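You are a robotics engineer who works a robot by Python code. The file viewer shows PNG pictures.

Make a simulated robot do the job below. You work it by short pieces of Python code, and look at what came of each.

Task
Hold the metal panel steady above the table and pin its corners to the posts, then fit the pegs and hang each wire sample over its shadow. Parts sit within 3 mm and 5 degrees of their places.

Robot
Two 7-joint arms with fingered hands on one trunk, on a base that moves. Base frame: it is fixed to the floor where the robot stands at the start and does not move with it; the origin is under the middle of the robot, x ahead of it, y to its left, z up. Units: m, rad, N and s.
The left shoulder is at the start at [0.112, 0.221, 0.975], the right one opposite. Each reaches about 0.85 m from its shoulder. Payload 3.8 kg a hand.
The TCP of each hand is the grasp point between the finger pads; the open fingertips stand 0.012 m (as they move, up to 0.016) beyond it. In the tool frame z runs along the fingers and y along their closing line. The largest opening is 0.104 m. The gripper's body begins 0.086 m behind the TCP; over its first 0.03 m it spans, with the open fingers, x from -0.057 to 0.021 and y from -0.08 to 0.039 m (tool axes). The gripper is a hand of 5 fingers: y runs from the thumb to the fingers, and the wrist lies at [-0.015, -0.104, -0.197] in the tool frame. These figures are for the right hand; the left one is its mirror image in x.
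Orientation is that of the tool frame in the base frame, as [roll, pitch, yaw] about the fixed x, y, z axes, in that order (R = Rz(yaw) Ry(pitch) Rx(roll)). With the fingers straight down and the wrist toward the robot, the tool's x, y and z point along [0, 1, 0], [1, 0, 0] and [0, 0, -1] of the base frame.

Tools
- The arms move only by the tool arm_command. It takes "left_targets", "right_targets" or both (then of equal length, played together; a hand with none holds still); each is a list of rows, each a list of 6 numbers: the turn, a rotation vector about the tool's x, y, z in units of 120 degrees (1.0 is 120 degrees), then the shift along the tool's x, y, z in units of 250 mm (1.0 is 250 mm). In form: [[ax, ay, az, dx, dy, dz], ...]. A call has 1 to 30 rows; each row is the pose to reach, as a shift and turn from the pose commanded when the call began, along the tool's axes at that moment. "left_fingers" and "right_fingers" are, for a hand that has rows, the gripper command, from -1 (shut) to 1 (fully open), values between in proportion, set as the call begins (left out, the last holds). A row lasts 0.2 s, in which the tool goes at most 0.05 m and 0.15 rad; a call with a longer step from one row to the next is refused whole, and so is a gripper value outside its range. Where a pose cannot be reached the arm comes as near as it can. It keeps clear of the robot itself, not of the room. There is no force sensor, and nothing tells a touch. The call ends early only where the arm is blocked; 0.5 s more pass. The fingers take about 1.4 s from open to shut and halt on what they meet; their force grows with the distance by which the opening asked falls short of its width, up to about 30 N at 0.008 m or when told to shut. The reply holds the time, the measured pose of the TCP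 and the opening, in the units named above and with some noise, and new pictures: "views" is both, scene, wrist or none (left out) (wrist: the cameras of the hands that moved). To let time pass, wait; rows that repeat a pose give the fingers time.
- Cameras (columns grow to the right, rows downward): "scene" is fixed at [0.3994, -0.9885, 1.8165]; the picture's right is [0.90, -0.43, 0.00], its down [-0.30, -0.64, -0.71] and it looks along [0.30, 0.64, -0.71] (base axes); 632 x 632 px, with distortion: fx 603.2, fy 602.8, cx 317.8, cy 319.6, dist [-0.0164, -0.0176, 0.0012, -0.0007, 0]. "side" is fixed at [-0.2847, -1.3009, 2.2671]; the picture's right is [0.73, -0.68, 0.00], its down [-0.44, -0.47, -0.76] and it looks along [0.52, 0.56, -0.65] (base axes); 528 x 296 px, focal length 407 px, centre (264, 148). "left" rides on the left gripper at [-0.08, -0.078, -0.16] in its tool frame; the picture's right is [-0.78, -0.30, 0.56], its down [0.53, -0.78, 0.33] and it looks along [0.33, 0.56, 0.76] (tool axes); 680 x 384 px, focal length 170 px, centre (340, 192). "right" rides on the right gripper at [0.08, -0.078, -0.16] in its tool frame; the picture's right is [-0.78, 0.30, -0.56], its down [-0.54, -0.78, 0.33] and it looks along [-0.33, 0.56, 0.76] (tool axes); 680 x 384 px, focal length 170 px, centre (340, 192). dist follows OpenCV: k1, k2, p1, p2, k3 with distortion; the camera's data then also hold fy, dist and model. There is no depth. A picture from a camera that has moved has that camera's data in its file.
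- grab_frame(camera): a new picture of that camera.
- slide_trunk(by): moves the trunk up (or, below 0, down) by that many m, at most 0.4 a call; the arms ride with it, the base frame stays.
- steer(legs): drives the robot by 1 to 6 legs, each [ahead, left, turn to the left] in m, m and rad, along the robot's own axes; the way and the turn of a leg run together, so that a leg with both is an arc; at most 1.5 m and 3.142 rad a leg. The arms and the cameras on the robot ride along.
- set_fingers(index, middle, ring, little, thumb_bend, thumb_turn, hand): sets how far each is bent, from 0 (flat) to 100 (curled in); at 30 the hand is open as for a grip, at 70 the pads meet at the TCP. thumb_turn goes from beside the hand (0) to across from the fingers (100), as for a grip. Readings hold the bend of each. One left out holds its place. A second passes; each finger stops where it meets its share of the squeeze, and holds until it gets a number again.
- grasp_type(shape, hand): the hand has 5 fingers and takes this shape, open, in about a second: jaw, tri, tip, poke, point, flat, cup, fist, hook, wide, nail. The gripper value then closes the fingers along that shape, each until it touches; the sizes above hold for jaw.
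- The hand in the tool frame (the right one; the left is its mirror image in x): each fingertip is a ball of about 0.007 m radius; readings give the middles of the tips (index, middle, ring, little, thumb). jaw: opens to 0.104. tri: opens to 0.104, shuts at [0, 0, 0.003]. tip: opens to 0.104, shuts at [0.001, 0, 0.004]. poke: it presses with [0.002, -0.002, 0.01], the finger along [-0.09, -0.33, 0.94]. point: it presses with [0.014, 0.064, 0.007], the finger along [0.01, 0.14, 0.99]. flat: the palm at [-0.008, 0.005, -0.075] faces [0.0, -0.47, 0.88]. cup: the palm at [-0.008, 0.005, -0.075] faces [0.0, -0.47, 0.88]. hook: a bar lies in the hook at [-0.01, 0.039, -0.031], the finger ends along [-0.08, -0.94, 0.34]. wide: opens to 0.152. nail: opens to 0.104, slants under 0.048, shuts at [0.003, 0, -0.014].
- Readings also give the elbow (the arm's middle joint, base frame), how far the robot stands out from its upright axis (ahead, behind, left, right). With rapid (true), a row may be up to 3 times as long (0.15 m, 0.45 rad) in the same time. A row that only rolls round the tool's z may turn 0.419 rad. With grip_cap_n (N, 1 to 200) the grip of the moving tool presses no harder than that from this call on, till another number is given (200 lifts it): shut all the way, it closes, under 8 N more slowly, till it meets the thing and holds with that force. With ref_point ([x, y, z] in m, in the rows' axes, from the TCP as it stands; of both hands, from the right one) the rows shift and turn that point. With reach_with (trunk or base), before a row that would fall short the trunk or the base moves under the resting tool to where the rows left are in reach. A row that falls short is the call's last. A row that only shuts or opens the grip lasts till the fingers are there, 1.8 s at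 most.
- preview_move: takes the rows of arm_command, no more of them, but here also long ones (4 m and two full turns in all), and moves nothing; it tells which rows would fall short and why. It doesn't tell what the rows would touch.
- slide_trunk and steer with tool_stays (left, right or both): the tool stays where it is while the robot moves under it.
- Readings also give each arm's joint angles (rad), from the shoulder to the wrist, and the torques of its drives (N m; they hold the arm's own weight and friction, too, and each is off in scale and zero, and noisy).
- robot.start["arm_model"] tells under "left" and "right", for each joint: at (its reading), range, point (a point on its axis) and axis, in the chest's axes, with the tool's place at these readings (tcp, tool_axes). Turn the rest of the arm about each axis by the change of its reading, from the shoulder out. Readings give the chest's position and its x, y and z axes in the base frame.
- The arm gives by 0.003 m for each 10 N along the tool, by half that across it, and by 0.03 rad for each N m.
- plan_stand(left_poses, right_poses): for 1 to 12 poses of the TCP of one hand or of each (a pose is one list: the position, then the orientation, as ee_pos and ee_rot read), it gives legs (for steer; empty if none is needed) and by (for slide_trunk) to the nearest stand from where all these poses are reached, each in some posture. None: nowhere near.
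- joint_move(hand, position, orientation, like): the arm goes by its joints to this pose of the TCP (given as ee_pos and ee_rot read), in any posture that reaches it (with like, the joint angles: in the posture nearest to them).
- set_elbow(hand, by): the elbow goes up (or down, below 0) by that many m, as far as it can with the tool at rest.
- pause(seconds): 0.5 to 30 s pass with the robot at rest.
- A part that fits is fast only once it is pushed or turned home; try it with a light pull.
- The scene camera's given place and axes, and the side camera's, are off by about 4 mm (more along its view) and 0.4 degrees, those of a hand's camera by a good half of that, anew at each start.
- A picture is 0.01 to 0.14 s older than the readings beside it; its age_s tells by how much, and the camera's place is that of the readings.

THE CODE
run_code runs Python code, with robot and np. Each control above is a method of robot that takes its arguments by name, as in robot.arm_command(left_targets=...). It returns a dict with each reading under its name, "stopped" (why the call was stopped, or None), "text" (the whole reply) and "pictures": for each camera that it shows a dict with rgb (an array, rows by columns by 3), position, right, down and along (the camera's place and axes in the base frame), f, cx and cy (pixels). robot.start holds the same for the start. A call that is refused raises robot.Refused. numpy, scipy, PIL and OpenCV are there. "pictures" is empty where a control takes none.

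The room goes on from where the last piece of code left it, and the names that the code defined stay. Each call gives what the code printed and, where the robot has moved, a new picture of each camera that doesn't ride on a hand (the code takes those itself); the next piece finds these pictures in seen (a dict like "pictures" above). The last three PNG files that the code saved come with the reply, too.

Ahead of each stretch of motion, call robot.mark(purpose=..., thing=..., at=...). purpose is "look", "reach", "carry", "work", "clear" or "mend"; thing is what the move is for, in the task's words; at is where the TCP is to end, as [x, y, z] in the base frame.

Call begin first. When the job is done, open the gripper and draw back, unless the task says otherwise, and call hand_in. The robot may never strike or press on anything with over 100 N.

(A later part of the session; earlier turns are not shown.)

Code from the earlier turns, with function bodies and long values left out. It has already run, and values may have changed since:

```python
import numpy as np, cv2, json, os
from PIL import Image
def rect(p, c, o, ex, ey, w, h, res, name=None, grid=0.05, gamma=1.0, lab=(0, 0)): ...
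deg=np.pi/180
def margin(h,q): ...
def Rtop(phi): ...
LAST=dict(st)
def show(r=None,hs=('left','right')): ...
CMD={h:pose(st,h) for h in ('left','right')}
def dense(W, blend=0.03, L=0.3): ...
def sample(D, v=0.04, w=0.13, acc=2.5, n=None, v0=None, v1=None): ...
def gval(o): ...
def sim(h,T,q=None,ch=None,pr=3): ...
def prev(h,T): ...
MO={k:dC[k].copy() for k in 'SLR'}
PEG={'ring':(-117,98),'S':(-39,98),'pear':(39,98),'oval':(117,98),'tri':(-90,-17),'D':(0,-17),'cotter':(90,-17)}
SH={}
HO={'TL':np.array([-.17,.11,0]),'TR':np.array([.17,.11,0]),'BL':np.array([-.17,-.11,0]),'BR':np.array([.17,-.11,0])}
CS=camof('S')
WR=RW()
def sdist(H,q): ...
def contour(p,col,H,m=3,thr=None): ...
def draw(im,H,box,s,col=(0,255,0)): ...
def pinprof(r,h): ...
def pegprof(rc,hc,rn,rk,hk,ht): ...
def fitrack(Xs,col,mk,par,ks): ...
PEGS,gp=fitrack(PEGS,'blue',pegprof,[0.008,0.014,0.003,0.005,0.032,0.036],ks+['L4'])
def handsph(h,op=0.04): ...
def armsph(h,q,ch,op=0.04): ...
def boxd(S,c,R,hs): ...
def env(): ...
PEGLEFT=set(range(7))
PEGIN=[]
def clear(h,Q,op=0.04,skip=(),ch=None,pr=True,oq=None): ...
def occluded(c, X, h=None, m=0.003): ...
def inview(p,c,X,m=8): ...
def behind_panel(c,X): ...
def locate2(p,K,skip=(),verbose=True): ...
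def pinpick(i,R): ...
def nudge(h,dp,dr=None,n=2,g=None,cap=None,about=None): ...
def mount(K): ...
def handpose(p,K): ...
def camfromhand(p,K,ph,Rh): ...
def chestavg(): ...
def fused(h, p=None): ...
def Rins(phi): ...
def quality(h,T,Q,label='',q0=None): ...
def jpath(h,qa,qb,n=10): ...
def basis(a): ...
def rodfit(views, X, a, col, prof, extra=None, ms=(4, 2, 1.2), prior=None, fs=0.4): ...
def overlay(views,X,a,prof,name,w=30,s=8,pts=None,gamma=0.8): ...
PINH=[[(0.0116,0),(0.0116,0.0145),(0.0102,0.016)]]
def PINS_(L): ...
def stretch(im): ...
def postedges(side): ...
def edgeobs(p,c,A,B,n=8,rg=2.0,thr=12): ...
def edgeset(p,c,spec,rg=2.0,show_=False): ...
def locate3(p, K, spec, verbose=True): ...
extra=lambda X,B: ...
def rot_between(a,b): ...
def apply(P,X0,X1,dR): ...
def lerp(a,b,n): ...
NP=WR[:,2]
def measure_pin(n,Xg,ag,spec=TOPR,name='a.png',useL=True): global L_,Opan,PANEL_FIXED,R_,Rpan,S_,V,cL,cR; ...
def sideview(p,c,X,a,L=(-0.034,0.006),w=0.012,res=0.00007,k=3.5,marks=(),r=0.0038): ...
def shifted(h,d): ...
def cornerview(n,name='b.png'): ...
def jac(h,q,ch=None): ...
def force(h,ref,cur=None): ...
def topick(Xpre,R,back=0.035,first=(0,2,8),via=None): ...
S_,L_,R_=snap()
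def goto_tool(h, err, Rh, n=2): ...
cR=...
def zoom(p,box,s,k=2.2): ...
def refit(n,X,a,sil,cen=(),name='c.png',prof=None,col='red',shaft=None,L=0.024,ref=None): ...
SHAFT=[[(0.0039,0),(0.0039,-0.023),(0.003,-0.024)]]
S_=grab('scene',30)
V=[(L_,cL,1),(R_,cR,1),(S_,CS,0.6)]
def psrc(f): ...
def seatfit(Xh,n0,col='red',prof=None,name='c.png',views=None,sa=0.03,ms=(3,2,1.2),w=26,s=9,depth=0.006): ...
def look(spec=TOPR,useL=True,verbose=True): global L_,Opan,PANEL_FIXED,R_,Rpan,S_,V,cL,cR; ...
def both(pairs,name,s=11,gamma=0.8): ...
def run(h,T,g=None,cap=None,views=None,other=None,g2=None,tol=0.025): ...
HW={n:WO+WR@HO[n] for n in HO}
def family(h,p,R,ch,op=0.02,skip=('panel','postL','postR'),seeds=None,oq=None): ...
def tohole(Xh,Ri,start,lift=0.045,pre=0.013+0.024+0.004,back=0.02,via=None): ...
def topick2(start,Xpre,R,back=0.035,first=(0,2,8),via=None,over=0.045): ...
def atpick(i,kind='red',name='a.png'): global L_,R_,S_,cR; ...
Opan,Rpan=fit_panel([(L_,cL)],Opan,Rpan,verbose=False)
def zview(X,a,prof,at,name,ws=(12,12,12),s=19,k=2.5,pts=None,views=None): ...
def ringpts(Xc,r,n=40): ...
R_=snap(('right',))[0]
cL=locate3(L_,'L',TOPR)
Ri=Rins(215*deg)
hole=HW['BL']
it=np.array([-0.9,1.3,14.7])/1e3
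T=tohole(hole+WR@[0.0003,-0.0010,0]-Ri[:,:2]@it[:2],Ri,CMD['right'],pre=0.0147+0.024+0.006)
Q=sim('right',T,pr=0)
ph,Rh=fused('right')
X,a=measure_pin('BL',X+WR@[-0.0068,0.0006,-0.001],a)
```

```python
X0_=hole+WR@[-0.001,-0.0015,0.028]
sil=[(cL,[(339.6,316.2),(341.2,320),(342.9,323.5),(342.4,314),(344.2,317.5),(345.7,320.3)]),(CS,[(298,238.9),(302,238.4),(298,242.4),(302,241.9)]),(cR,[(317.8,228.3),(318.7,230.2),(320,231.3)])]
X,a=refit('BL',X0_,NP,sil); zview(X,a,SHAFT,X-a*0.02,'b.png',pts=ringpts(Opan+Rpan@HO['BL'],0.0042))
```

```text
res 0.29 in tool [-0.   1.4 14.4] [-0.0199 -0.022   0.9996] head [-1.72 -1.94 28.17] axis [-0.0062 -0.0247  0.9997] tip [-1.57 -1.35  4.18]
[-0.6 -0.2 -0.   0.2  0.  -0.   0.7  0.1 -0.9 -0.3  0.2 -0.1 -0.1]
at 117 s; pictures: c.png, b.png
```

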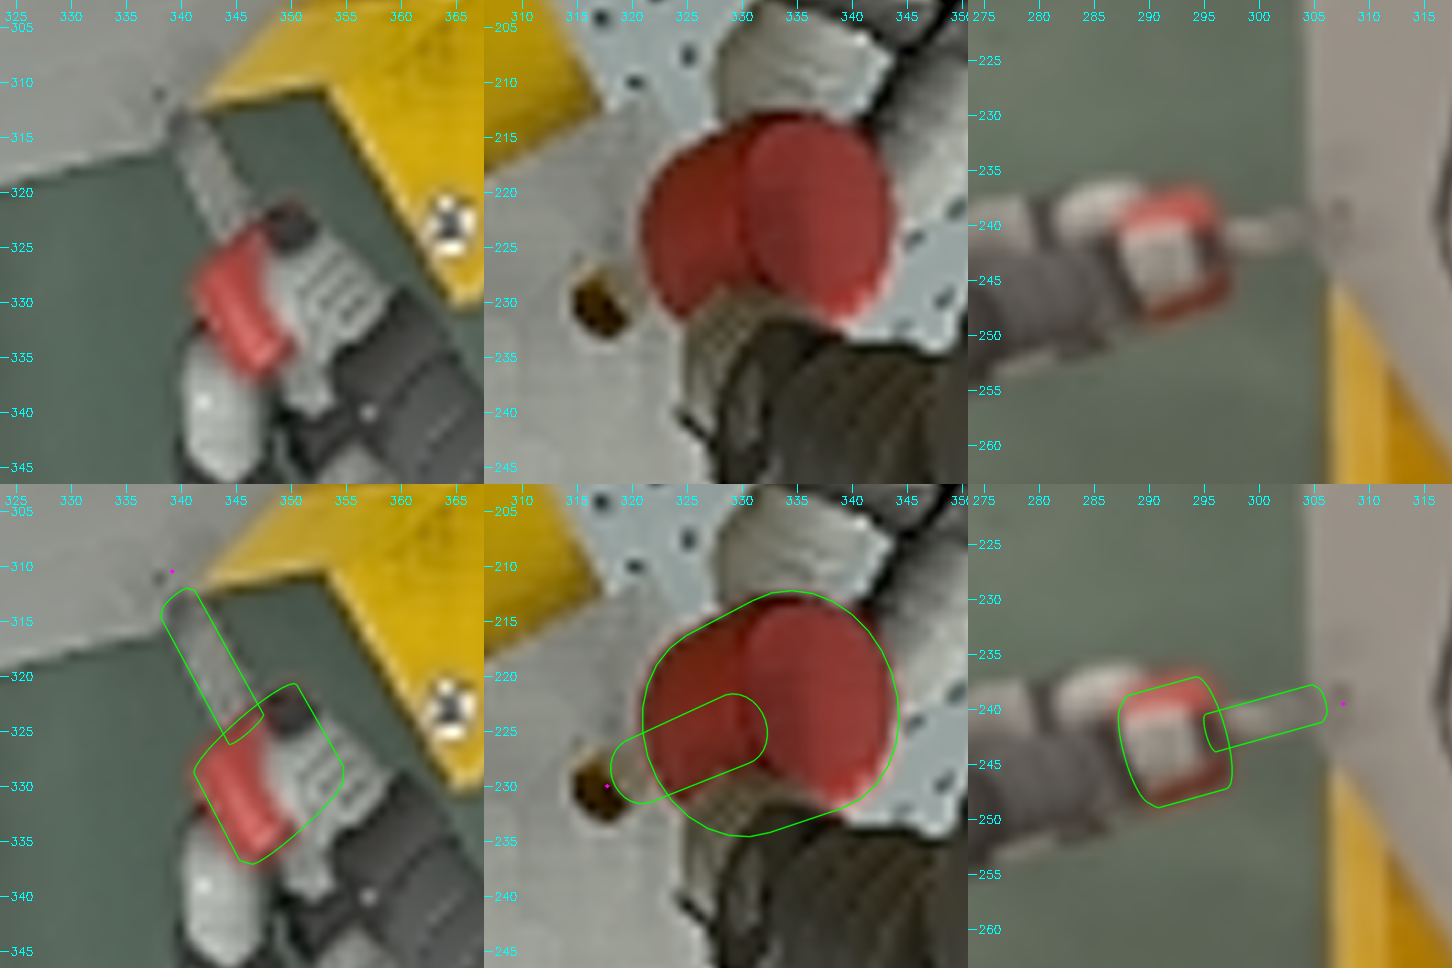

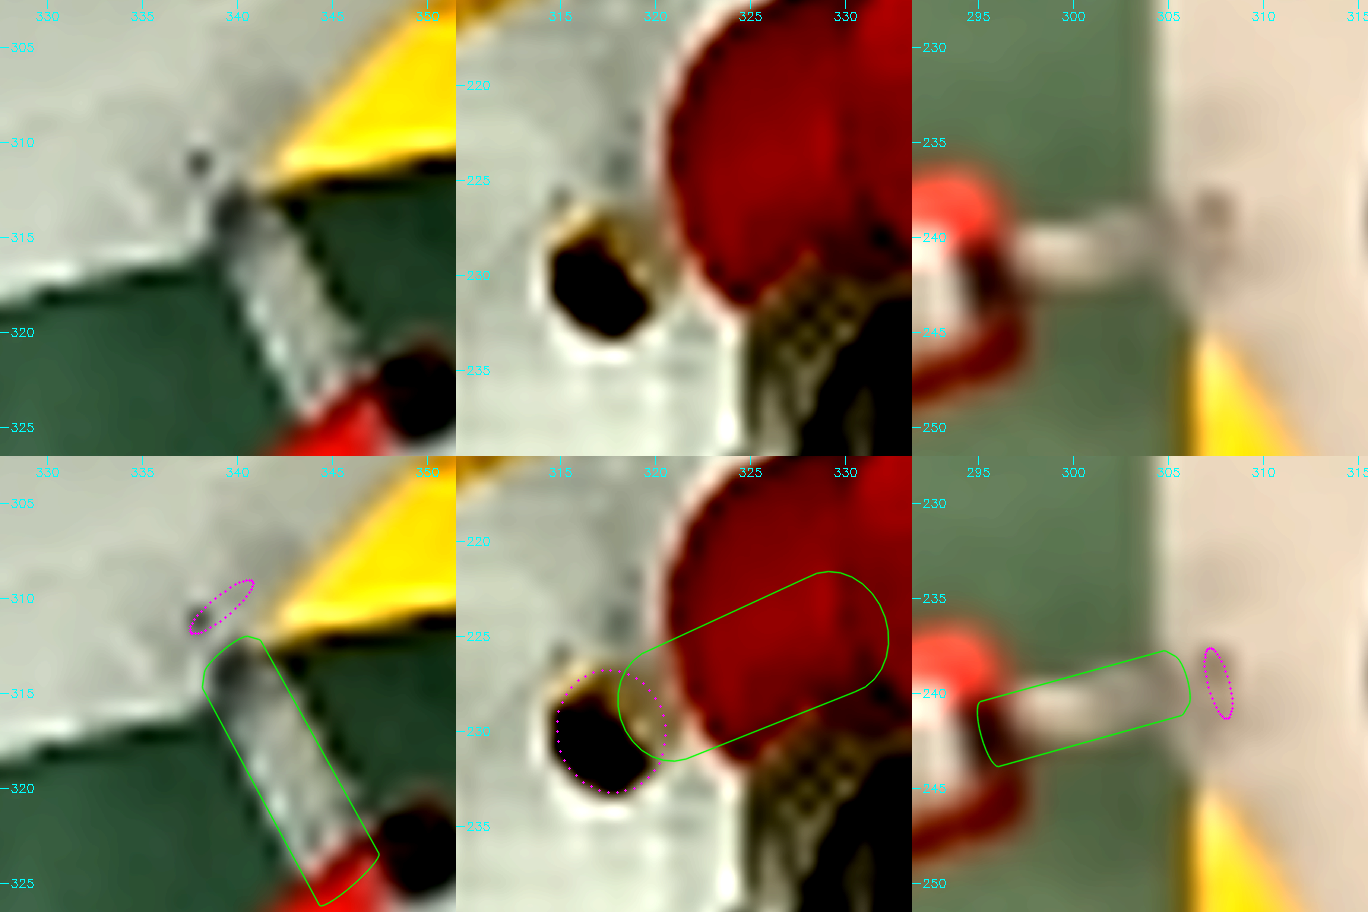

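```python
ph,Rh=handpose(R_,'R'); INT=((X-ph)@Rh,a@Rh); cRp,Xp,ap=cR,X,a
run('right',lerp(CMD['right'],shifted('right',[2.2,0.6,-1.5]),2)); show(hs=('right',))
def carried(X,a,c0,c1): # the held part, moved with the hand camera
    dR=c1['R']@c0['R'].T; return c1['t']+dR@(X-c0['t']),dR@a
look(); X,a=carried(Xp,ap,cRp,cR); print('head',np.round((X-hole)@WR*1e3,2),'tip',np.round((X-a*0.024-hole)@WR*1e3,2))
zview(X,a,SHAFT,X-a*0.02,'b.png',pts=ringpts(Opan+Rpan@HO['BL'],0.0042))
```

```text
right [0.803  0.0018 1.0011] [-1.577  0.959 -1.613] open 0.0157  dev mm [ 0.5 -1.4  0.7] mrad [-1.  4.  3.]
   q [1.422, 0.421, -1.981, 1.817, -0.298, -0.548, -0.283] tau [14.56, 0.29, 7.72, 0.83, -0.61, -0.22, -0.02] bend [64.0, 66.0, 100.0, 100.0, 62.0, 100.0]
t 117.5 base [0.2955, 0.084, -0.395] chest [0.2762, 0.0918, 1.2777] [0.9243, -0.3804, -0.0327]
edges 38 d [ 0.5 -0.3 -0.3 -0.3 -0.3 -0.2] res px 0.11
scene: TL [-0.38 -2.06 -0.24]  TR [-0.38 -2.3  -0.36]  BL [-0.54 -2.06 -0.25]  BR [-0.54 -2.3  -0.37]  
left : TL [ 0.59 -1.36  0.14]  TR [ 0.59 -1.28  0.26]  BL [ 0.64 -1.36  0.22]  BR [ 0.64 -1.28  0.34]  
locate R 2 0 118 d [-0.  -1.1  0.2 -4.  -0.2 -3.1] res 0.11
head [ 0.3  -1.16 26.88] tip [ 0.42 -0.53  2.89]
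at 118 s; pictures: scene, side, b.png
```

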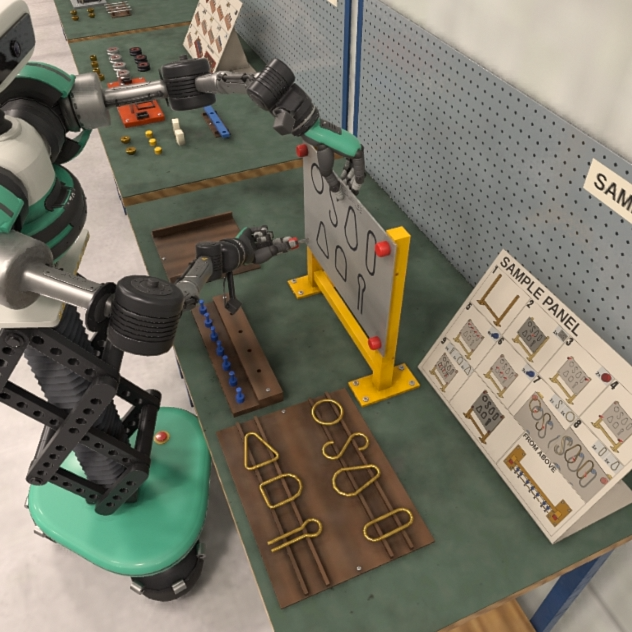

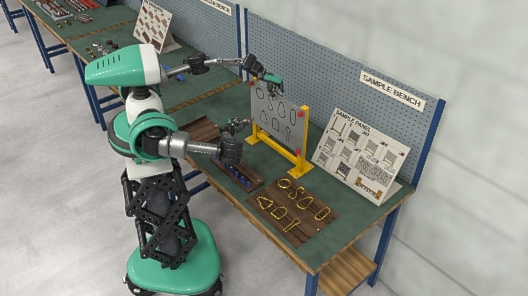

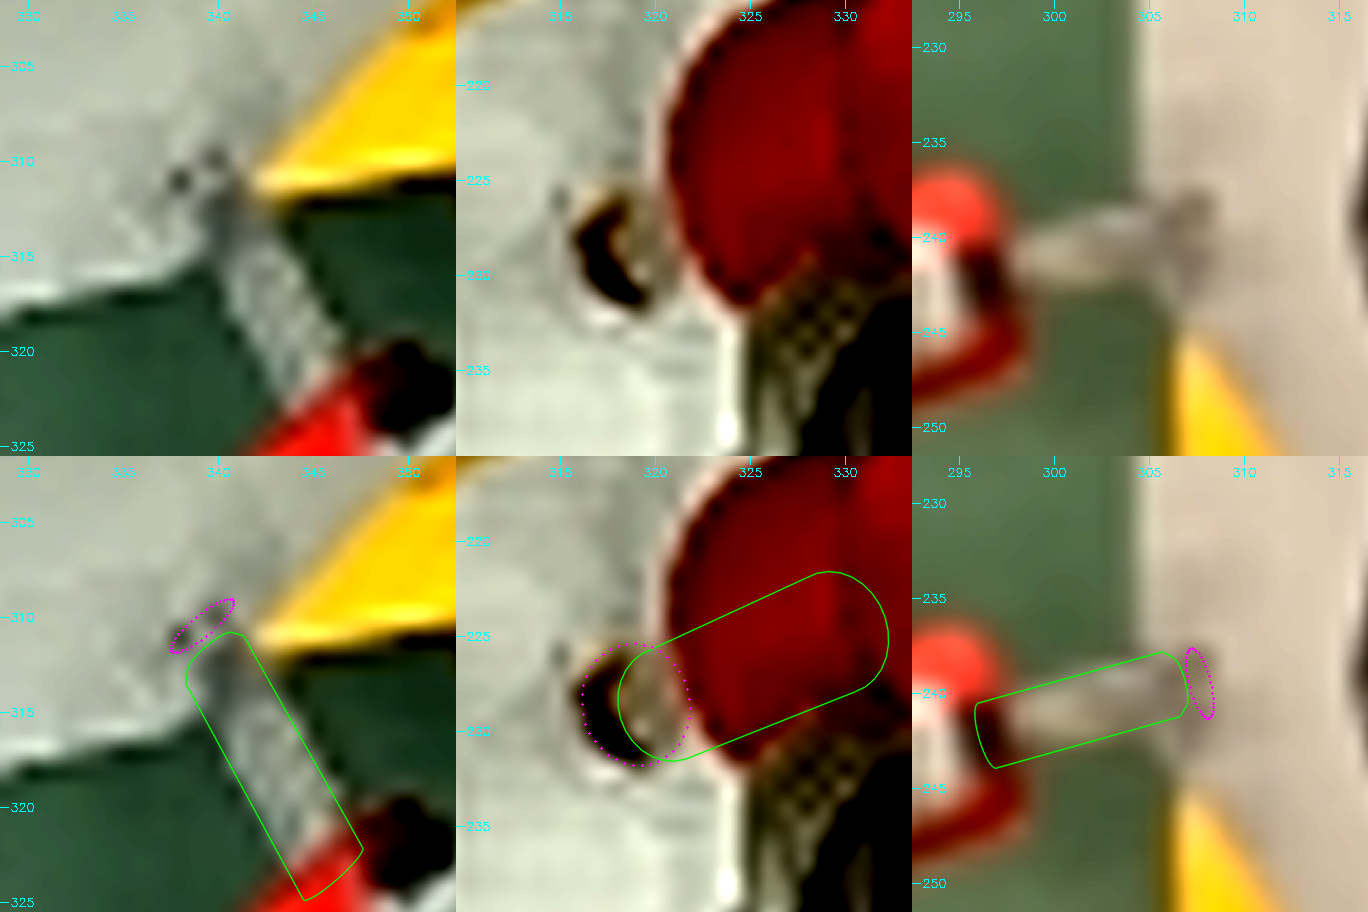

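```python
ref=dict(LAST); robot.mark(purpose='work',thing='bottom left pin',at=[float(x) for x in shifted('right',[0,0,-27])[0]])
run('right',lerp(CMD['right'],shifted('right',[0,0,-10]),4)); show(hs=('right',)); print('F',np.round(force('right',ref),1))
look(verbose=False); X,a=carried(Xp,ap,cRp,cR); print('head',np.round((X-hole)@WR*1e3,2),'tip',np.round((X-a*0.024-hole)@WR*1e3,2)); overlay(V,X,a,PINH+SHAFT,'a.png',w=22,s=10)
```

```text
right [0.8116 0.0026 1.0011] [-1.577  0.959 -1.613] open 0.0158  dev mm [-0.9 -0.2  0.7] mrad [-1.  4.  3.]
   q [1.424, 0.403, -1.974, 1.78, -0.29, -0.525, -0.283] tau [15.36, 0.16, 8.19, 0.85, -0.61, -0.5, -0.08] bend [65.0, 66.0, 100.0, 100.0, 62.0, 100.0]
t 118.6 base [0.2955, 0.084, -0.395] chest [0.276, 0.0919, 1.2777] [0.9243, -0.3803, -0.0326]
F [0.6 1.3 0.3]
scene: TL [-0.47 -1.94 -0.23]  TR [-0.47 -2.25 -0.35]  BL [-0.67 -1.94 -0.22]  BR [-0.67 -2.25 -0.34]  
left : TL [ 0.48 -1.21  0.16]  TR [ 0.48 -1.31  0.23]  BL [ 0.42 -1.21  0.27]  BR [ 0.41 -1.31  0.33]  
head [-0.59 -0.78 17.74] tip [-0.54 -0.18 -6.25]
at 119 s; pictures: scene, side, a.png
```

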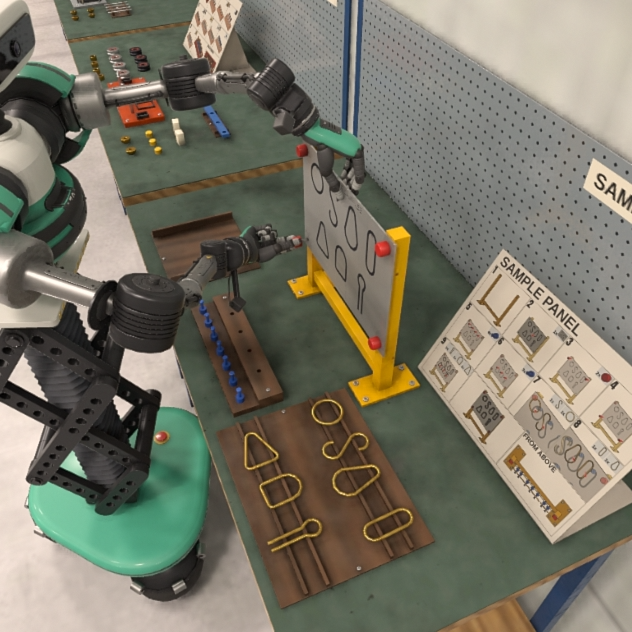

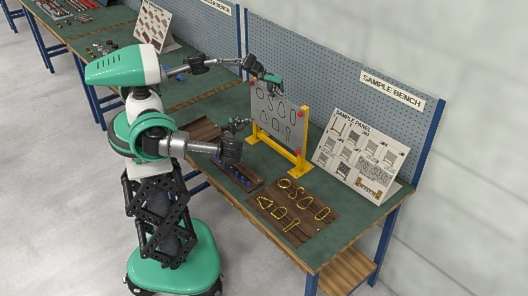

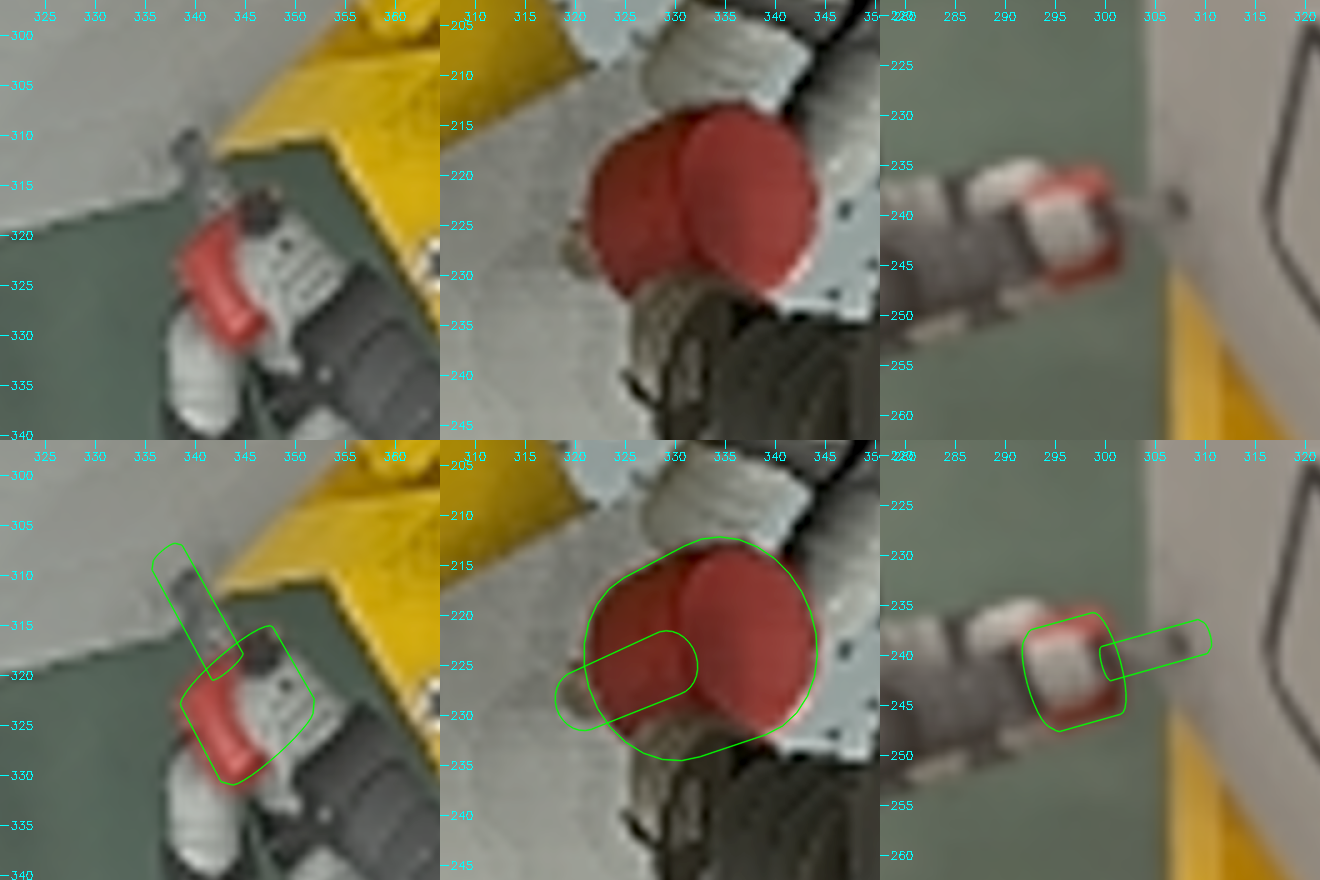

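```python
Tr=lerp(CMD['right'],shifted('right',[0.5,-0.3,-31]),8); Tl=[CMD['left']]*4+lerp(CMD['left'],shifted('left',[0.5,0,-3.5]),4)
run('right',Tr,other=Tl); show(); print('F',np.round(force('right',ref),1),'left',np.round(force('left',ref),1))
look(verbose=False); X,a=carried(Xp,ap,cRp,cR); print('carried head',np.round((X-hole)@WR*1e3,2)); X,a=seatfit(hole,[0,2,4],w=20,s=11); ph,Rh=handpose(R_,'R'); print('in tool',np.round((X-ph)@Rh*1e3,1))
```

```text
left [ 0.8346 -0.1701  1.2204] [3.071 0.085 1.162] open 0.0007  dev mm [-4.5  1.9  4. ] mrad [-2. -9.  1.]
   q [1.655, 0.241, -1.253, 1.314, 0.963, -1.461, 1.025] tau [20.34, -1.93, 9.46, 2.1, -0.98, 1.9, 0.17] bend [68.0, 71.0, 73.0, 71.0, 72.0, 100.0]
right [0.8311 0.003  1.001 ] [-1.577  0.96  -1.611] open 0.017  dev mm [-12.4   1.9   0.9] mrad [0. 4. 5.]
   q [1.415, 0.36, -1.957, 1.682, -0.279, -0.464, -0.278] tau [19.4, 0.16, 11.35, -4.18, -0.97, -1.4, -0.21] bend [66.0, 68.0, 100.0, 100.0, 62.0, 100.0]
t 120.7 base [0.2953, 0.0839, -0.395] chest [0.2715, 0.092, 1.2772] [0.9243, -0.3806, -0.0296]
F [ -4.   -1.3 -19.9] left [3.4 1.6 1.4]
scene: TL [-0.43 -1.54  0.63]  TR [-0.43 -2.35  0.51]  BL [-0.96 -1.54 -0.18]  BR [-0.96 -2.35 -0.3 ]  
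left : TL [ 0.73 -0.72  1.11]  TR [ 0.73 -1.48  1.04]  BL [ 0.24 -0.72  0.25]  BR [ 0.24 -1.47  0.17]  
carried head [-1.39 -1.54 -1.99]
start 0 res 0.33 head [-0.04 -0.19  0.32] axis [-0.003 -0.033  0.999]
start 2 res 0.33 head [-0.04 -0.19  0.32] axis [-0.003 -0.033  0.999]
start 4 res 0.28 head [-0.04  0.54  0.2 ] axis [-0.002 -0.125  0.992]
in tool [-1.  -0.9 12.3]
at 121 s; pictures: scene, side, c.png
```

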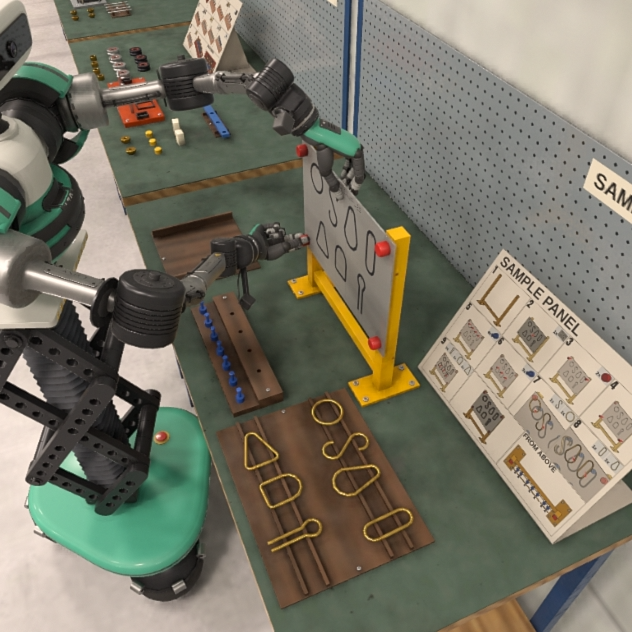

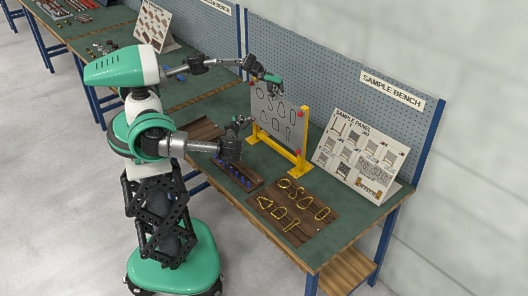

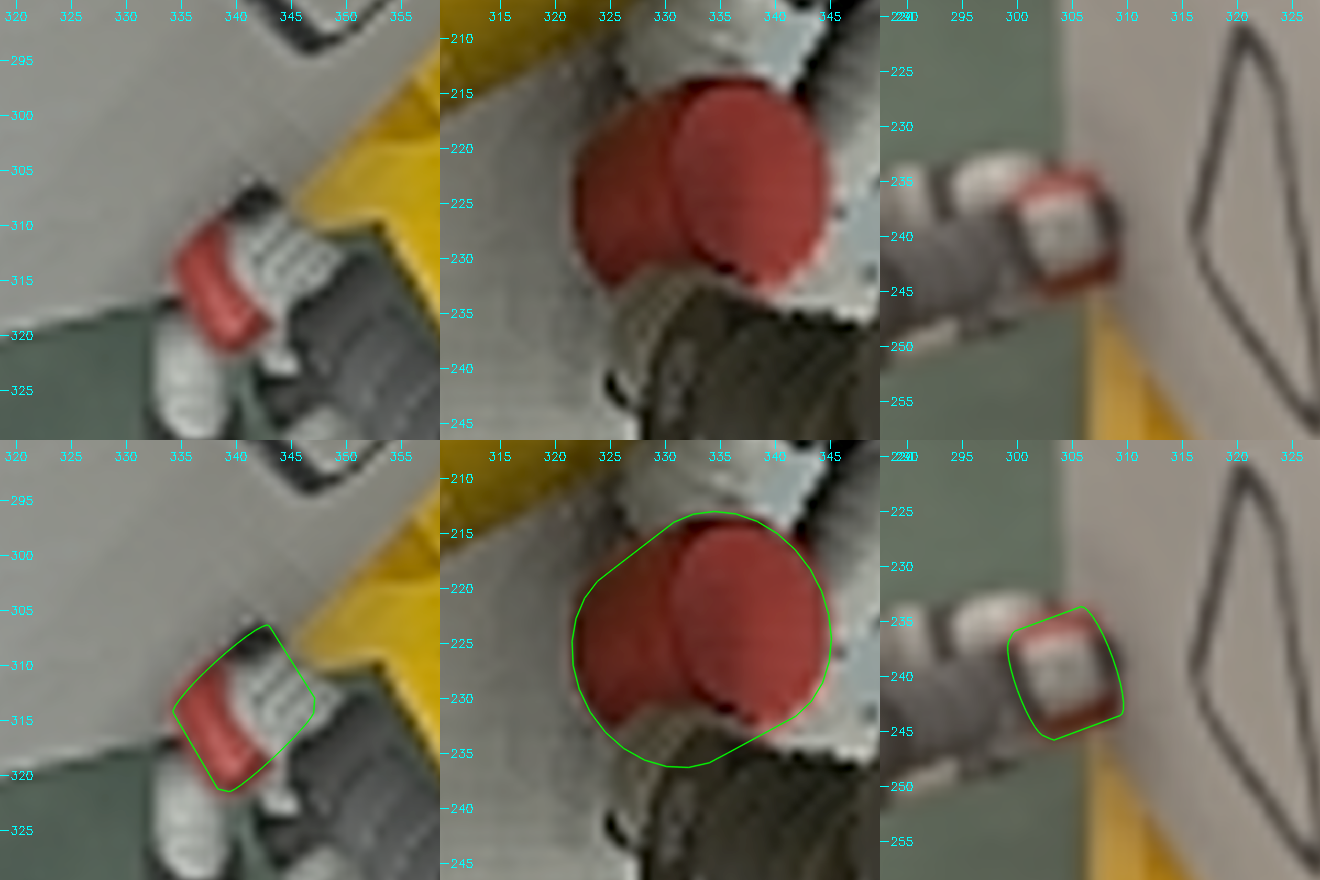

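```python
PININ=['TR','TL','BR','BL']
PW={n:Opan+Rpan@np.r_[np.array(PEG[n])/1e3,0] for n in PEG}; print({n:np.round(PW[n],3) for n in PW})
DP=0.0135
def pegpick(i,R): return PEGS[i]+[0,0,DP]-R[:,1]*0.001
def cycle(order,phs,start,q,ch=None,oq=None,vb=True):
    global PEGLEFT,PEGIN
    keep=(set(PEGLEFT),list(PEGIN)); st=start
    for (i,n),(php,phi) in zip(order,phs):
        R=Rtop(php*deg); pk=pegpick(i,R); T=topick2(st,pk,R,first=(2,6,16),back=0.03); Q=sim('right',T,q,ch,pr=0)
        def ql(T,Q,lab,q0):
            Q=np.array(Q); d=np.abs(np.diff(np.r_[[q0],Q],axis=0)); print(lab,'n',len(T),np.round(Q[-1],2),'m %.2f dq %.2f tr %.1f j6 %.2f'%(min(margin('right',x) for x in Q),d.max(),d.sum(),np.abs(Q[:,5]).min()),end=' ')
        ql(T,Q,'pick%d'%i,q); clear('right',Q[3:],0.03,('peg%d'%i,'rack2','table'),ch,oq=[oq]*len(Q) if oq is not None else None)
        PEGLEFT=PEGLEFT-{i}; T2=tohole(PW[n],Rins(phi*deg),(pk,R),lift=0.04,pre=DP+0.01+0.005); T2+=lerp(T2[-1],(PW[n]+NP*DP,T2[-1][1]),2); Q2=sim('right',T2,Q[-1],ch,pr=0)
        ql(T2,Q2,' '+n,Q[-1]); clear('right',Q2[2:],0.01,('panel','postL','postR'),ch,oq=[oq]*len(Q2) if oq is not None else None); PEGIN=list(PEGIN)+[n]; st=T2[-1]; q=Q2[-1]
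    PEGLEFT,PEGIN=keep; return st,q
ORDER=[(6,'oval'),(5,'pear'),(4,'S'),(3,'ring'),(2,'cotter'),(1,'D'),(0,'tri')]
print(list(PEG)); 
pl0=CMD['left']; Tl=sample(dense([pl0,(pl0[0]+[0,0,0.06],pl0[1]),(pl0[0]+[-0.02,0.18,0.09],pl0[1])],0.03)); Ql=sim('left',Tl,pr=0); print(np.round(Ql[-1],2),margin('left',Ql[-1]))
st0=(hole+NP*0.015,CMD['right'][1])
cycle(ORDER,[(100,100)]*7,st0,np.array(LAST['right_joint angles']),oq=Ql[-1]);
```

```text
{'ring': array([ 0.841, -0.055,  1.207]), 'S': array([ 0.838, -0.133,  1.207]), 'pear': array([ 0.835, -0.211,  1.207]), 'oval': array([ 0.832, -0.289,  1.207]), 'tri': array([ 0.841, -0.082,  1.092]), 'D': array([ 0.837, -0.171,  1.092]), 'cotter': array([ 0.833, -0.261,  1.092])}
['ring', 'S', 'pear', 'oval', 'tri', 'D', 'cotter']
[ 1.7   0.73 -1.05  1.75  1.2  -1.67  0.92] 0.3402095962430909
pick6 n 26 [ 1.09  1.31 -1.64  2.13  0.72 -0.61  0.66] m 0.23 dq 0.13 tr 5.5 j6 0.47 clear mm: rack -1@22, NBL 8@0, panel 22@0, peg5 22@22, postL 25@0, peg3 41@3
 oval n 20 [ 0.91  0.87 -1.15  1.63 -1.76 -0.76  2.62] m 0.24 dq 0.33 tr 8.0 j6 0.39 clear mm: NTR 16@17, rack 17@0, peg5 21@0, rack2 24@0, table 38@0, peg4 66@0
pick5 n 20 [ 0.98  1.23 -1.55  2.19  0.58 -0.72  0.79] m 0.17 dq 0.30 tr 7.7 j6 0.47 clear mm: rack -1@16, Poval 6@0, panel 22@0, peg4 22@14, NTR 30@0, postR 39@0
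 pear n 20 [ 0.83  0.75 -1.1   1.74 -1.66 -0.73  2.34] m 0.16 dq 0.23 tr 6.9 j6 0.58 clear mm: rack 16@0, peg4 21@0, Poval 24@17, rack2 24@0, table 38@0, peg3 66@0
pick4 n 20 [ 0.88  1.12 -1.47  2.24  0.48 -0.86  0.88] m 0.11 dq 0.23 tr 6.8 j6 0.63 clear mm: rack -1@16, Ppear 6@0, panel 22@0, peg3 23@15, Poval 34@0, peg2 65@15
 S n 20 [ 0.79  0.59 -1.11  1.78 -1.57 -0.74  2.08] m 0.11 dq 0.21 tr 6.0 j6 0.72 clear mm: rack 16@0, peg3 22@0, Ppear 24@17, rack2 24@0, table 38@0, peg2 66@0
pick3 n 20 [ 0.75  0.99 -1.37  2.26  0.39 -1.    0.91] m 0.08 dq 0.22 tr 6.0 j6 0.71 clear mm: rack -2@16, PS 6@0, panel 22@0, peg2 22@15, Ppear 34@0, belly 56@10
 ring n 20 [ 0.79  0.41 -1.16  1.76 -1.51 -0.78  1.88] m 0.09 dq 0.20 tr 5.4 j6 0.78 clear mm: rack 16@0, peg2 21@0, NTL 22@17, PS 24@17, rack2 24@0, table 38@0
pick2 n 20 [ 0.61  0.83 -1.27  2.25  0.3  -1.15  0.88] m 0.08 dq 0.20 tr 5.3 j6 0.78 clear mm: rack -2@16, Pring 6@0, panel 22@0, peg1 23@15, NTL 25@0, belly 31@10
 cotter n 20 [ 0.59  0.62 -0.91  1.39 -2.22 -0.82  2.8 ] m 0.14 dq 0.41 tr 9.3 j6 0.39 clear mm: rack 16@0, peg1 22@0, rack2 24@0, belly 37@0, table 38@0, Poval 66@17
pick1 n 20 [ 0.47  0.65 -1.19  2.23  0.19 -1.28  0.82] m 0.13 dq 0.56 tr 10.2 j6 0.28 clear mm: rack -2@16, Pcotter 6@0, belly 9@13, panel 21@0, peg0 22@16, postR 58@0
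 D n 20 [ 0.54  0.49 -0.95  1.49 -2.14 -0.78  2.54] m 0.16 dq 0.40 tr 8.3 j6 0.45 clear mm: belly 9@0, rack 16@0, peg0 21@0, rack2 24@0, Pcotter 35@17, table 38@0
pick0 n 20 [ 0.29  0.44 -1.1   2.18  0.04 -1.37  0.69] m 0.17 dq 0.52 tr 8.9 j6 0.36 clear mm: belly -10@13, rack -2@16, PD 6@0, panel 21@0, Pcotter 43@0, PS 69@0
 tri n 20 [ 0.52  0.32 -1.01  1.5  -2.09 -0.78  2.33] m 0.21 dq 0.37 tr 7.5 j6 0.48 clear mm: belly -11@2, rack 16@0, rack2 24@0, PD 35@17, table 38@0, Pring 66@17
at 121 s; pictures: none, as the robot has not moved
```

```python
robot.mark(purpose='work',thing='bottom left pin (light pull)',at=[float(x) for x in shifted('right',[0,0,18.5])[0]])
Tr=lerp(CMD['right'],shifted('right',[-0.3,0.3,18.5]),5); Tl=lerp(CMD['left'],shifted('left',[-0.5,0,3.5]),4); Tl+=[Tl[-1]]
run('right',Tr,other=Tl); show(); print('F',np.round(force('right',ref),1),'left',np.round(force('left',ref),1))
look(verbose=False); X,a=seatfit(hole,[0,2],w=20,s=11); ph,Rh=handpose(R_,'R'); print('in tool',np.round((X-ph)@Rh*1e3,1))
for n in SH:
    P=SH[n][0]*1e3; print(n,len(P),SH[n][1],'box',np.round(P.min(0),1),np.round(P.max(0),1),'peg',PEG[n],'len %.0f'%np.linalg.norm(np.diff(P,axis=0),axis=1).sum(),'com',np.round(P.mean(0),1))
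im=np.full((900,1260,3),255,np.uint8)
for n in SH:
    P=SH[n][0]*1e3; Q=np.c_[(P[:,0]+190)*3.3,(130-P[:,1])*3.3]; cv2.polylines(im,[np.round(Q).astype(np.int32)],bool(SH[n][1]),(200,160,0),16,cv2.LINE_AA); cv2.polylines(im,[np.round(Q).astype(np.int32)],bool(SH[n][1]),(0,0,0),1,cv2.LINE_AA)
    q=(int((PEG[n][0]+190)*3.3),int((130-PEG[n][1])*3.3)); cv2.circle(im,q,9,(0,0,255),-1); cv2.circle(im,q,16,(0,0,255),1)
Image.fromarray(im).save('a.png')
```

```text
left [ 0.8351 -0.17    1.2194] [3.074 0.087 1.162] open 0.0027  dev mm [-0.5  1.4  3. ] mrad [-2. -5.  1.]
   q [1.655, 0.244, -1.251, 1.328, 0.965, -1.464, 1.03] tau [18.41, 0.34, 8.27, 1.08, -1.16, 1.35, 0.08] bend [69.0, 71.0, 73.0, 71.0, 73.0, 100.0]
right [0.8289 0.0026 0.9996] [-1.572  0.958 -1.609] open 0.0152  dev mm [ 3.9  0.5 -0.8] mrad [-2.  1.  3.]
   q [1.417, 0.377, -1.957, 1.716, -0.281, -0.487, -0.286] tau [14.41, -0.44, 6.98, 2.29, -0.34, 0.0, -0.03] bend [64.0, 67.0, 100.0, 100.0, 62.0, 100.0]
t 122.2 base [0.2957, 0.084, -0.395] chest [0.2774, 0.0915, 1.2776] [0.9243, -0.3802, -0.0331]
F [0.5 0.8 4.6] left [ 1.4 -1.4 -0.6]
scene: TL [-0.51 -1.99 -0.21]  TR [-0.51 -2.26 -0.33]  BL [-0.69 -1.99 -0.2 ]  BR [-0.69 -2.26 -0.32]  
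left : TL [ 0.46 -1.05  0.57]  TR [ 0.46 -1.42  0.17]  BL [ 0.22 -1.05  0.68]  BR [ 0.22 -1.42  0.28]  
start 0 res 0.25 head [-0.01 -0.02  1.13] axis [-0.001 -0.003  1.   ]
start 2 res 0.25 head [-0.01 -0.02  1.13] axis [-0.001 -0.003  1.   ]
in tool [-0.5  0.6 13.9]
ring 88 True box [-145.2   47.6] [-89.5 103.3] peg (-117, 98) len 173 com [-117.1   75.3]
S 89 False box [-55.9  18.2] [-22.5 103.2] peg (-39, 98) len 179 com [-39.1  60.6]
pear 109 True box [13.2 19. ] [ 64.7 104. ] peg (39, 98) len 214 com [38.9 58.3]
oval 102 True box [101.9  18. ] [132.1 103.3] peg (117, 98) len 202 com [117.   60.5]
tri 109 True box [-119.6  -83.5] [-60.5 -12.4] peg (-90, -17) len 210 com [-90.1 -54.8]
D 102 True box [-24.2 -78.5] [ 24.1 -13.3] peg (0, -17) len 198 com [ -0.  -48.3]
cotter 100 False box [  76.3 -101.5] [103.7 -12.3] peg (90, -17) len 196 com [ 90.  -53.5]
at 122 s; pictures: scene, side, c.png, a.png
```

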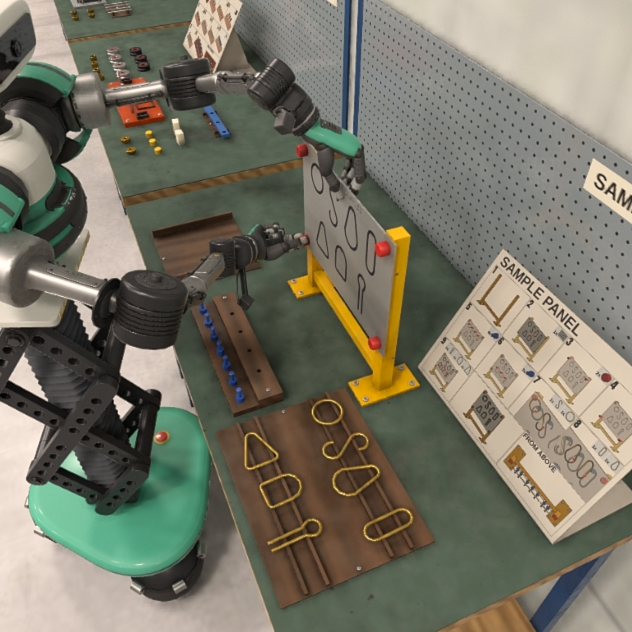

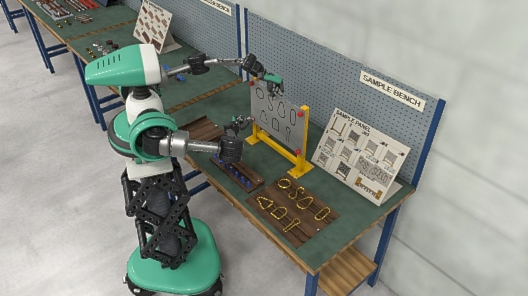

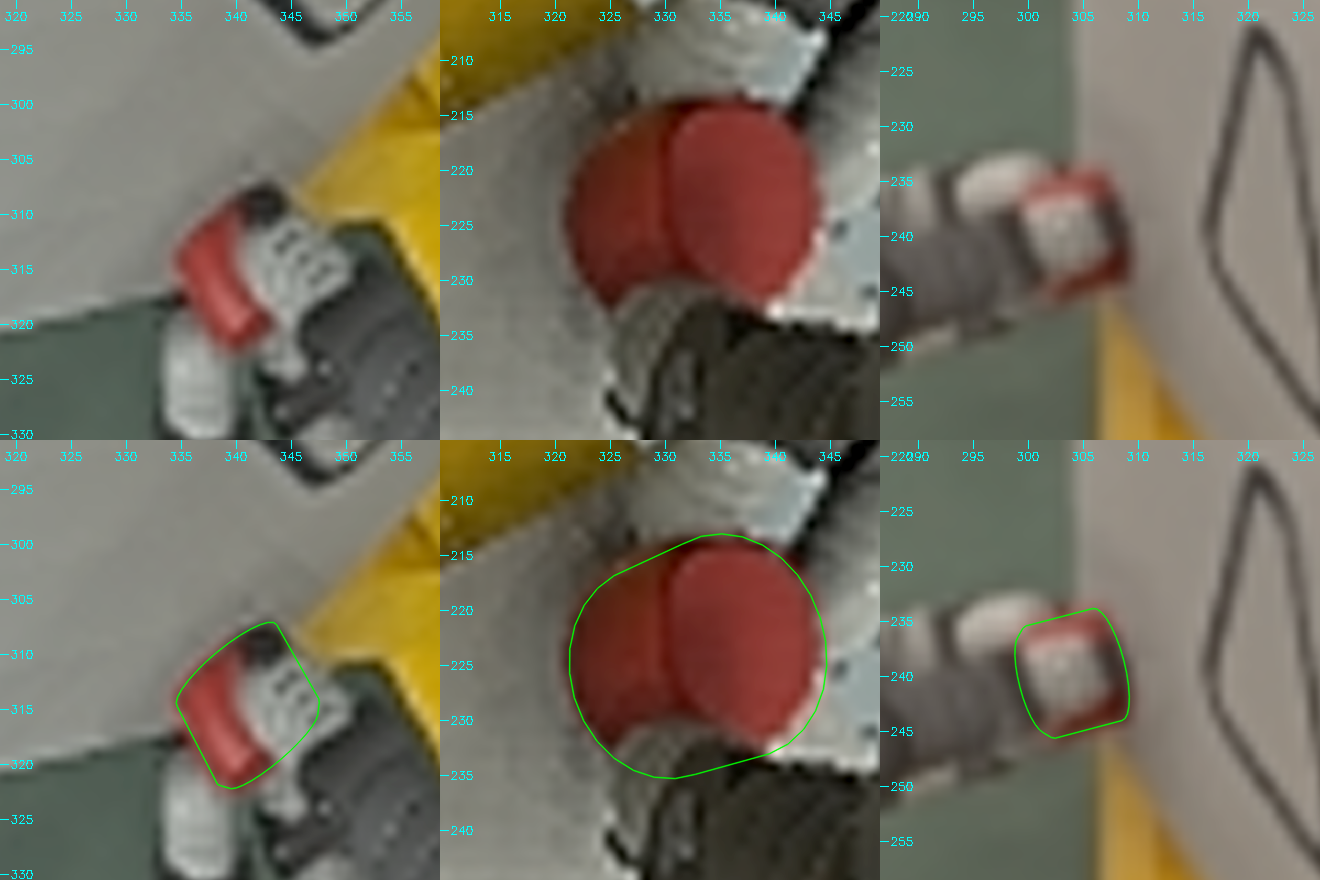

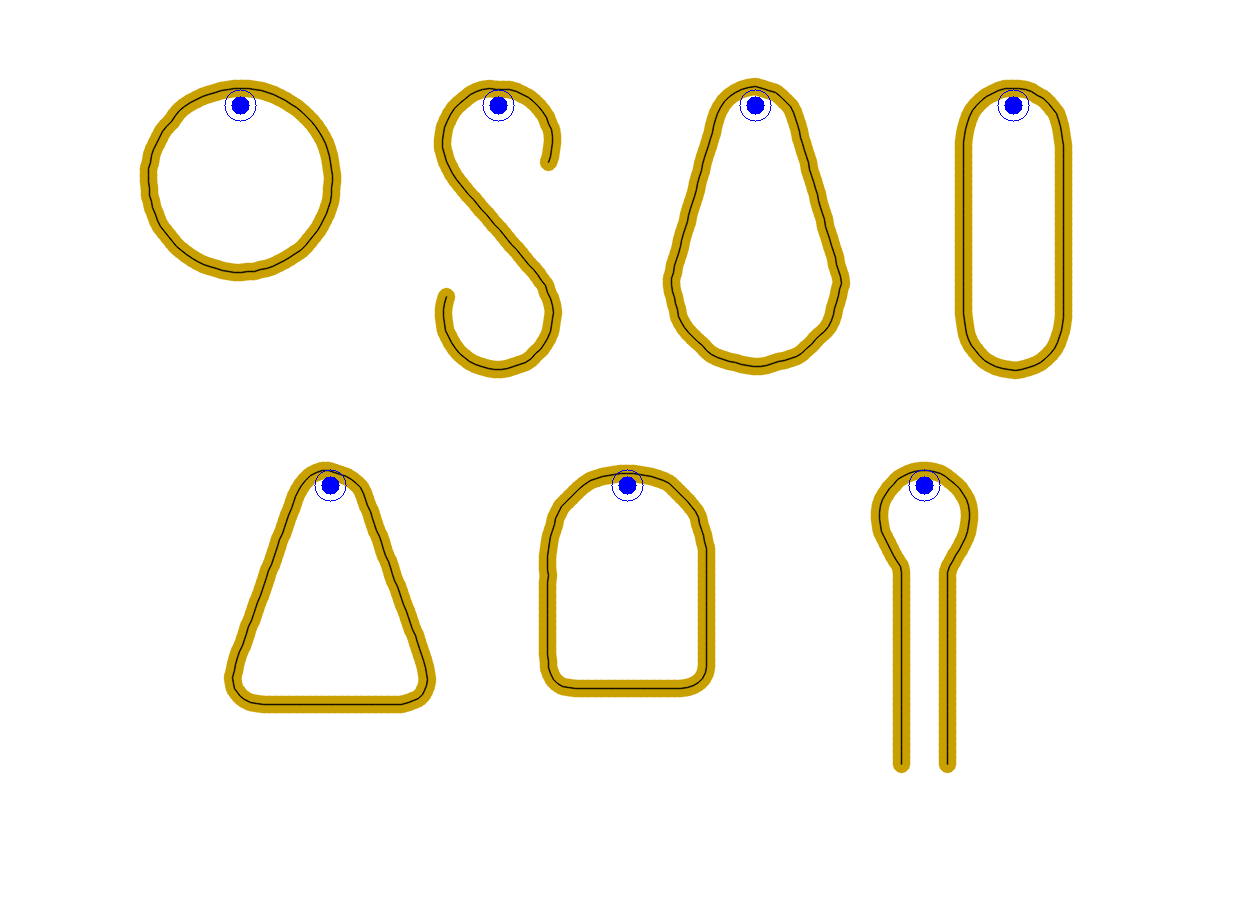

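```python
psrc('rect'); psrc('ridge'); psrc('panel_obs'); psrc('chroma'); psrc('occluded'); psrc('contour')
ims=[rect(p,c,np.array([0.80,-0.29,0.875]),np.array([0,-1.,0]),np.array([-1.,0,0]),0.40,0.32,0.0006,None,grid=None) for p,c in ((S_,CS),(L_,cL))]
Image.fromarray(np.hstack(ims)).save('a.png')
```

```text
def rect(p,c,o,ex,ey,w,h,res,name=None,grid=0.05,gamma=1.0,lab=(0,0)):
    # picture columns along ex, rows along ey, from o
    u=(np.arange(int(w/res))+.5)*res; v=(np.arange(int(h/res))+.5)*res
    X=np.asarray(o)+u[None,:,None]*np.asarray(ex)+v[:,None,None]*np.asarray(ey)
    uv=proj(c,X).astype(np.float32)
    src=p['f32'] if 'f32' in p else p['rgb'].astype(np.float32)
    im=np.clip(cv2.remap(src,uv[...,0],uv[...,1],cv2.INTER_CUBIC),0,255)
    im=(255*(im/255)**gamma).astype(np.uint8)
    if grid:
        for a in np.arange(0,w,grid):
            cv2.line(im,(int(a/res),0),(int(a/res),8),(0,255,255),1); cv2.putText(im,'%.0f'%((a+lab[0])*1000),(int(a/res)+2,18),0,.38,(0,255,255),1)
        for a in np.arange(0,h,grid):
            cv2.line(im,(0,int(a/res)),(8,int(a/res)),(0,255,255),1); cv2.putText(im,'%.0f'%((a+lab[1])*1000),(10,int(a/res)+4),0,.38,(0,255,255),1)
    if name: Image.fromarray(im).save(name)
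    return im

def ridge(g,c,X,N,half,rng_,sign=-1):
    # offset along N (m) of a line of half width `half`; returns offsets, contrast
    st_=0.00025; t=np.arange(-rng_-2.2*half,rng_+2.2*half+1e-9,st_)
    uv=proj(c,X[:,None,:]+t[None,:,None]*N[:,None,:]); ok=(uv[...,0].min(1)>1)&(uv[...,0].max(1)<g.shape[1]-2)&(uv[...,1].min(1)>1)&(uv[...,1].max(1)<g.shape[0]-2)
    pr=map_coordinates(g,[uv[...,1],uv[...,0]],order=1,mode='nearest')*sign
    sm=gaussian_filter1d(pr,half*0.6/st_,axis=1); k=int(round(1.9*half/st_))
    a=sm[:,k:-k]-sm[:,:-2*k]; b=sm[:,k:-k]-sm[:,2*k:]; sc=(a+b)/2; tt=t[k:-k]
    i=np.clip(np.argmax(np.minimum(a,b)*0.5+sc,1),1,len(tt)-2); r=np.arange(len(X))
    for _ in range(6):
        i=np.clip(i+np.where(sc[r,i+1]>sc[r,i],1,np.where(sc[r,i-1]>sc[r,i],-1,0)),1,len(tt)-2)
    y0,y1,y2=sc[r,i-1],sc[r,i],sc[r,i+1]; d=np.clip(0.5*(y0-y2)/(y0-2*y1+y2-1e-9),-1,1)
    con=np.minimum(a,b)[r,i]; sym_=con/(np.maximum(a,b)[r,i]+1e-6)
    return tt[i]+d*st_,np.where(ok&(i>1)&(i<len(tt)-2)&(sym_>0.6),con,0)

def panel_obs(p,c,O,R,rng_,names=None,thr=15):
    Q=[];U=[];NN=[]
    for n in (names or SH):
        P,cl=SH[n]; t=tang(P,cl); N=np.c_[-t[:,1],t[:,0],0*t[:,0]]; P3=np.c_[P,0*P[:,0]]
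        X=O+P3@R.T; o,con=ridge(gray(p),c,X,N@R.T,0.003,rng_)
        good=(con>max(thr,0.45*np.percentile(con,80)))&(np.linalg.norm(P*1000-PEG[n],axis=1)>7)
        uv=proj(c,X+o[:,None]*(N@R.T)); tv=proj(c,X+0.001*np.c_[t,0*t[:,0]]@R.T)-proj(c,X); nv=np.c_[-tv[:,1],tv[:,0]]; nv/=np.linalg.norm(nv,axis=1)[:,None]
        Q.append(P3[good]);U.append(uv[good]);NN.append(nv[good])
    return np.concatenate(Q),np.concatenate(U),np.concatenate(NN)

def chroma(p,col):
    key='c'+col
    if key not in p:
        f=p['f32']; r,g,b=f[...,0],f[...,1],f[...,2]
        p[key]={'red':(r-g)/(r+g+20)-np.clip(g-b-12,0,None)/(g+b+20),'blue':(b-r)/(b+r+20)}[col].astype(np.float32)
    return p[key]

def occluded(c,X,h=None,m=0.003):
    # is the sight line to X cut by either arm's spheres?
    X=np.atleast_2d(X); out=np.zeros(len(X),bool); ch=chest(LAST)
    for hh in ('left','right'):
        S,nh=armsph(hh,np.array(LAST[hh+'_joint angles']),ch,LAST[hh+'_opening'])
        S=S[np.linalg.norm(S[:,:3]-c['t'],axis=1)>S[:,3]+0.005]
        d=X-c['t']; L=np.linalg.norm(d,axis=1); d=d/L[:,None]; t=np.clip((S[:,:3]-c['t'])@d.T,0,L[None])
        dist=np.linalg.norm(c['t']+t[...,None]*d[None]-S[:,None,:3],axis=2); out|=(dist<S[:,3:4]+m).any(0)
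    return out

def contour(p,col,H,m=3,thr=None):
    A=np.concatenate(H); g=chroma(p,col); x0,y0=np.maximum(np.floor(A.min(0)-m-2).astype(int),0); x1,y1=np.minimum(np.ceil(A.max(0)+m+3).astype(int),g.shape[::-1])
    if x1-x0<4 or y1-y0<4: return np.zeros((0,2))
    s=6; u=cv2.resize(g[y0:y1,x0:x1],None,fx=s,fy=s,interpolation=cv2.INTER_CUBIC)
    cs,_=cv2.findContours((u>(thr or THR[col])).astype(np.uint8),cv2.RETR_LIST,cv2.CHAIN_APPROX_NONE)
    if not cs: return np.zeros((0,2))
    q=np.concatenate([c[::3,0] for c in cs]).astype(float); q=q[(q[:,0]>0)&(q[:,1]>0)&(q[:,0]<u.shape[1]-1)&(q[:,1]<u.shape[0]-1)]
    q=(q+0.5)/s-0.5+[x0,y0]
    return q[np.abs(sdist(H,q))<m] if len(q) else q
at 122 s; pictures: a.png
```

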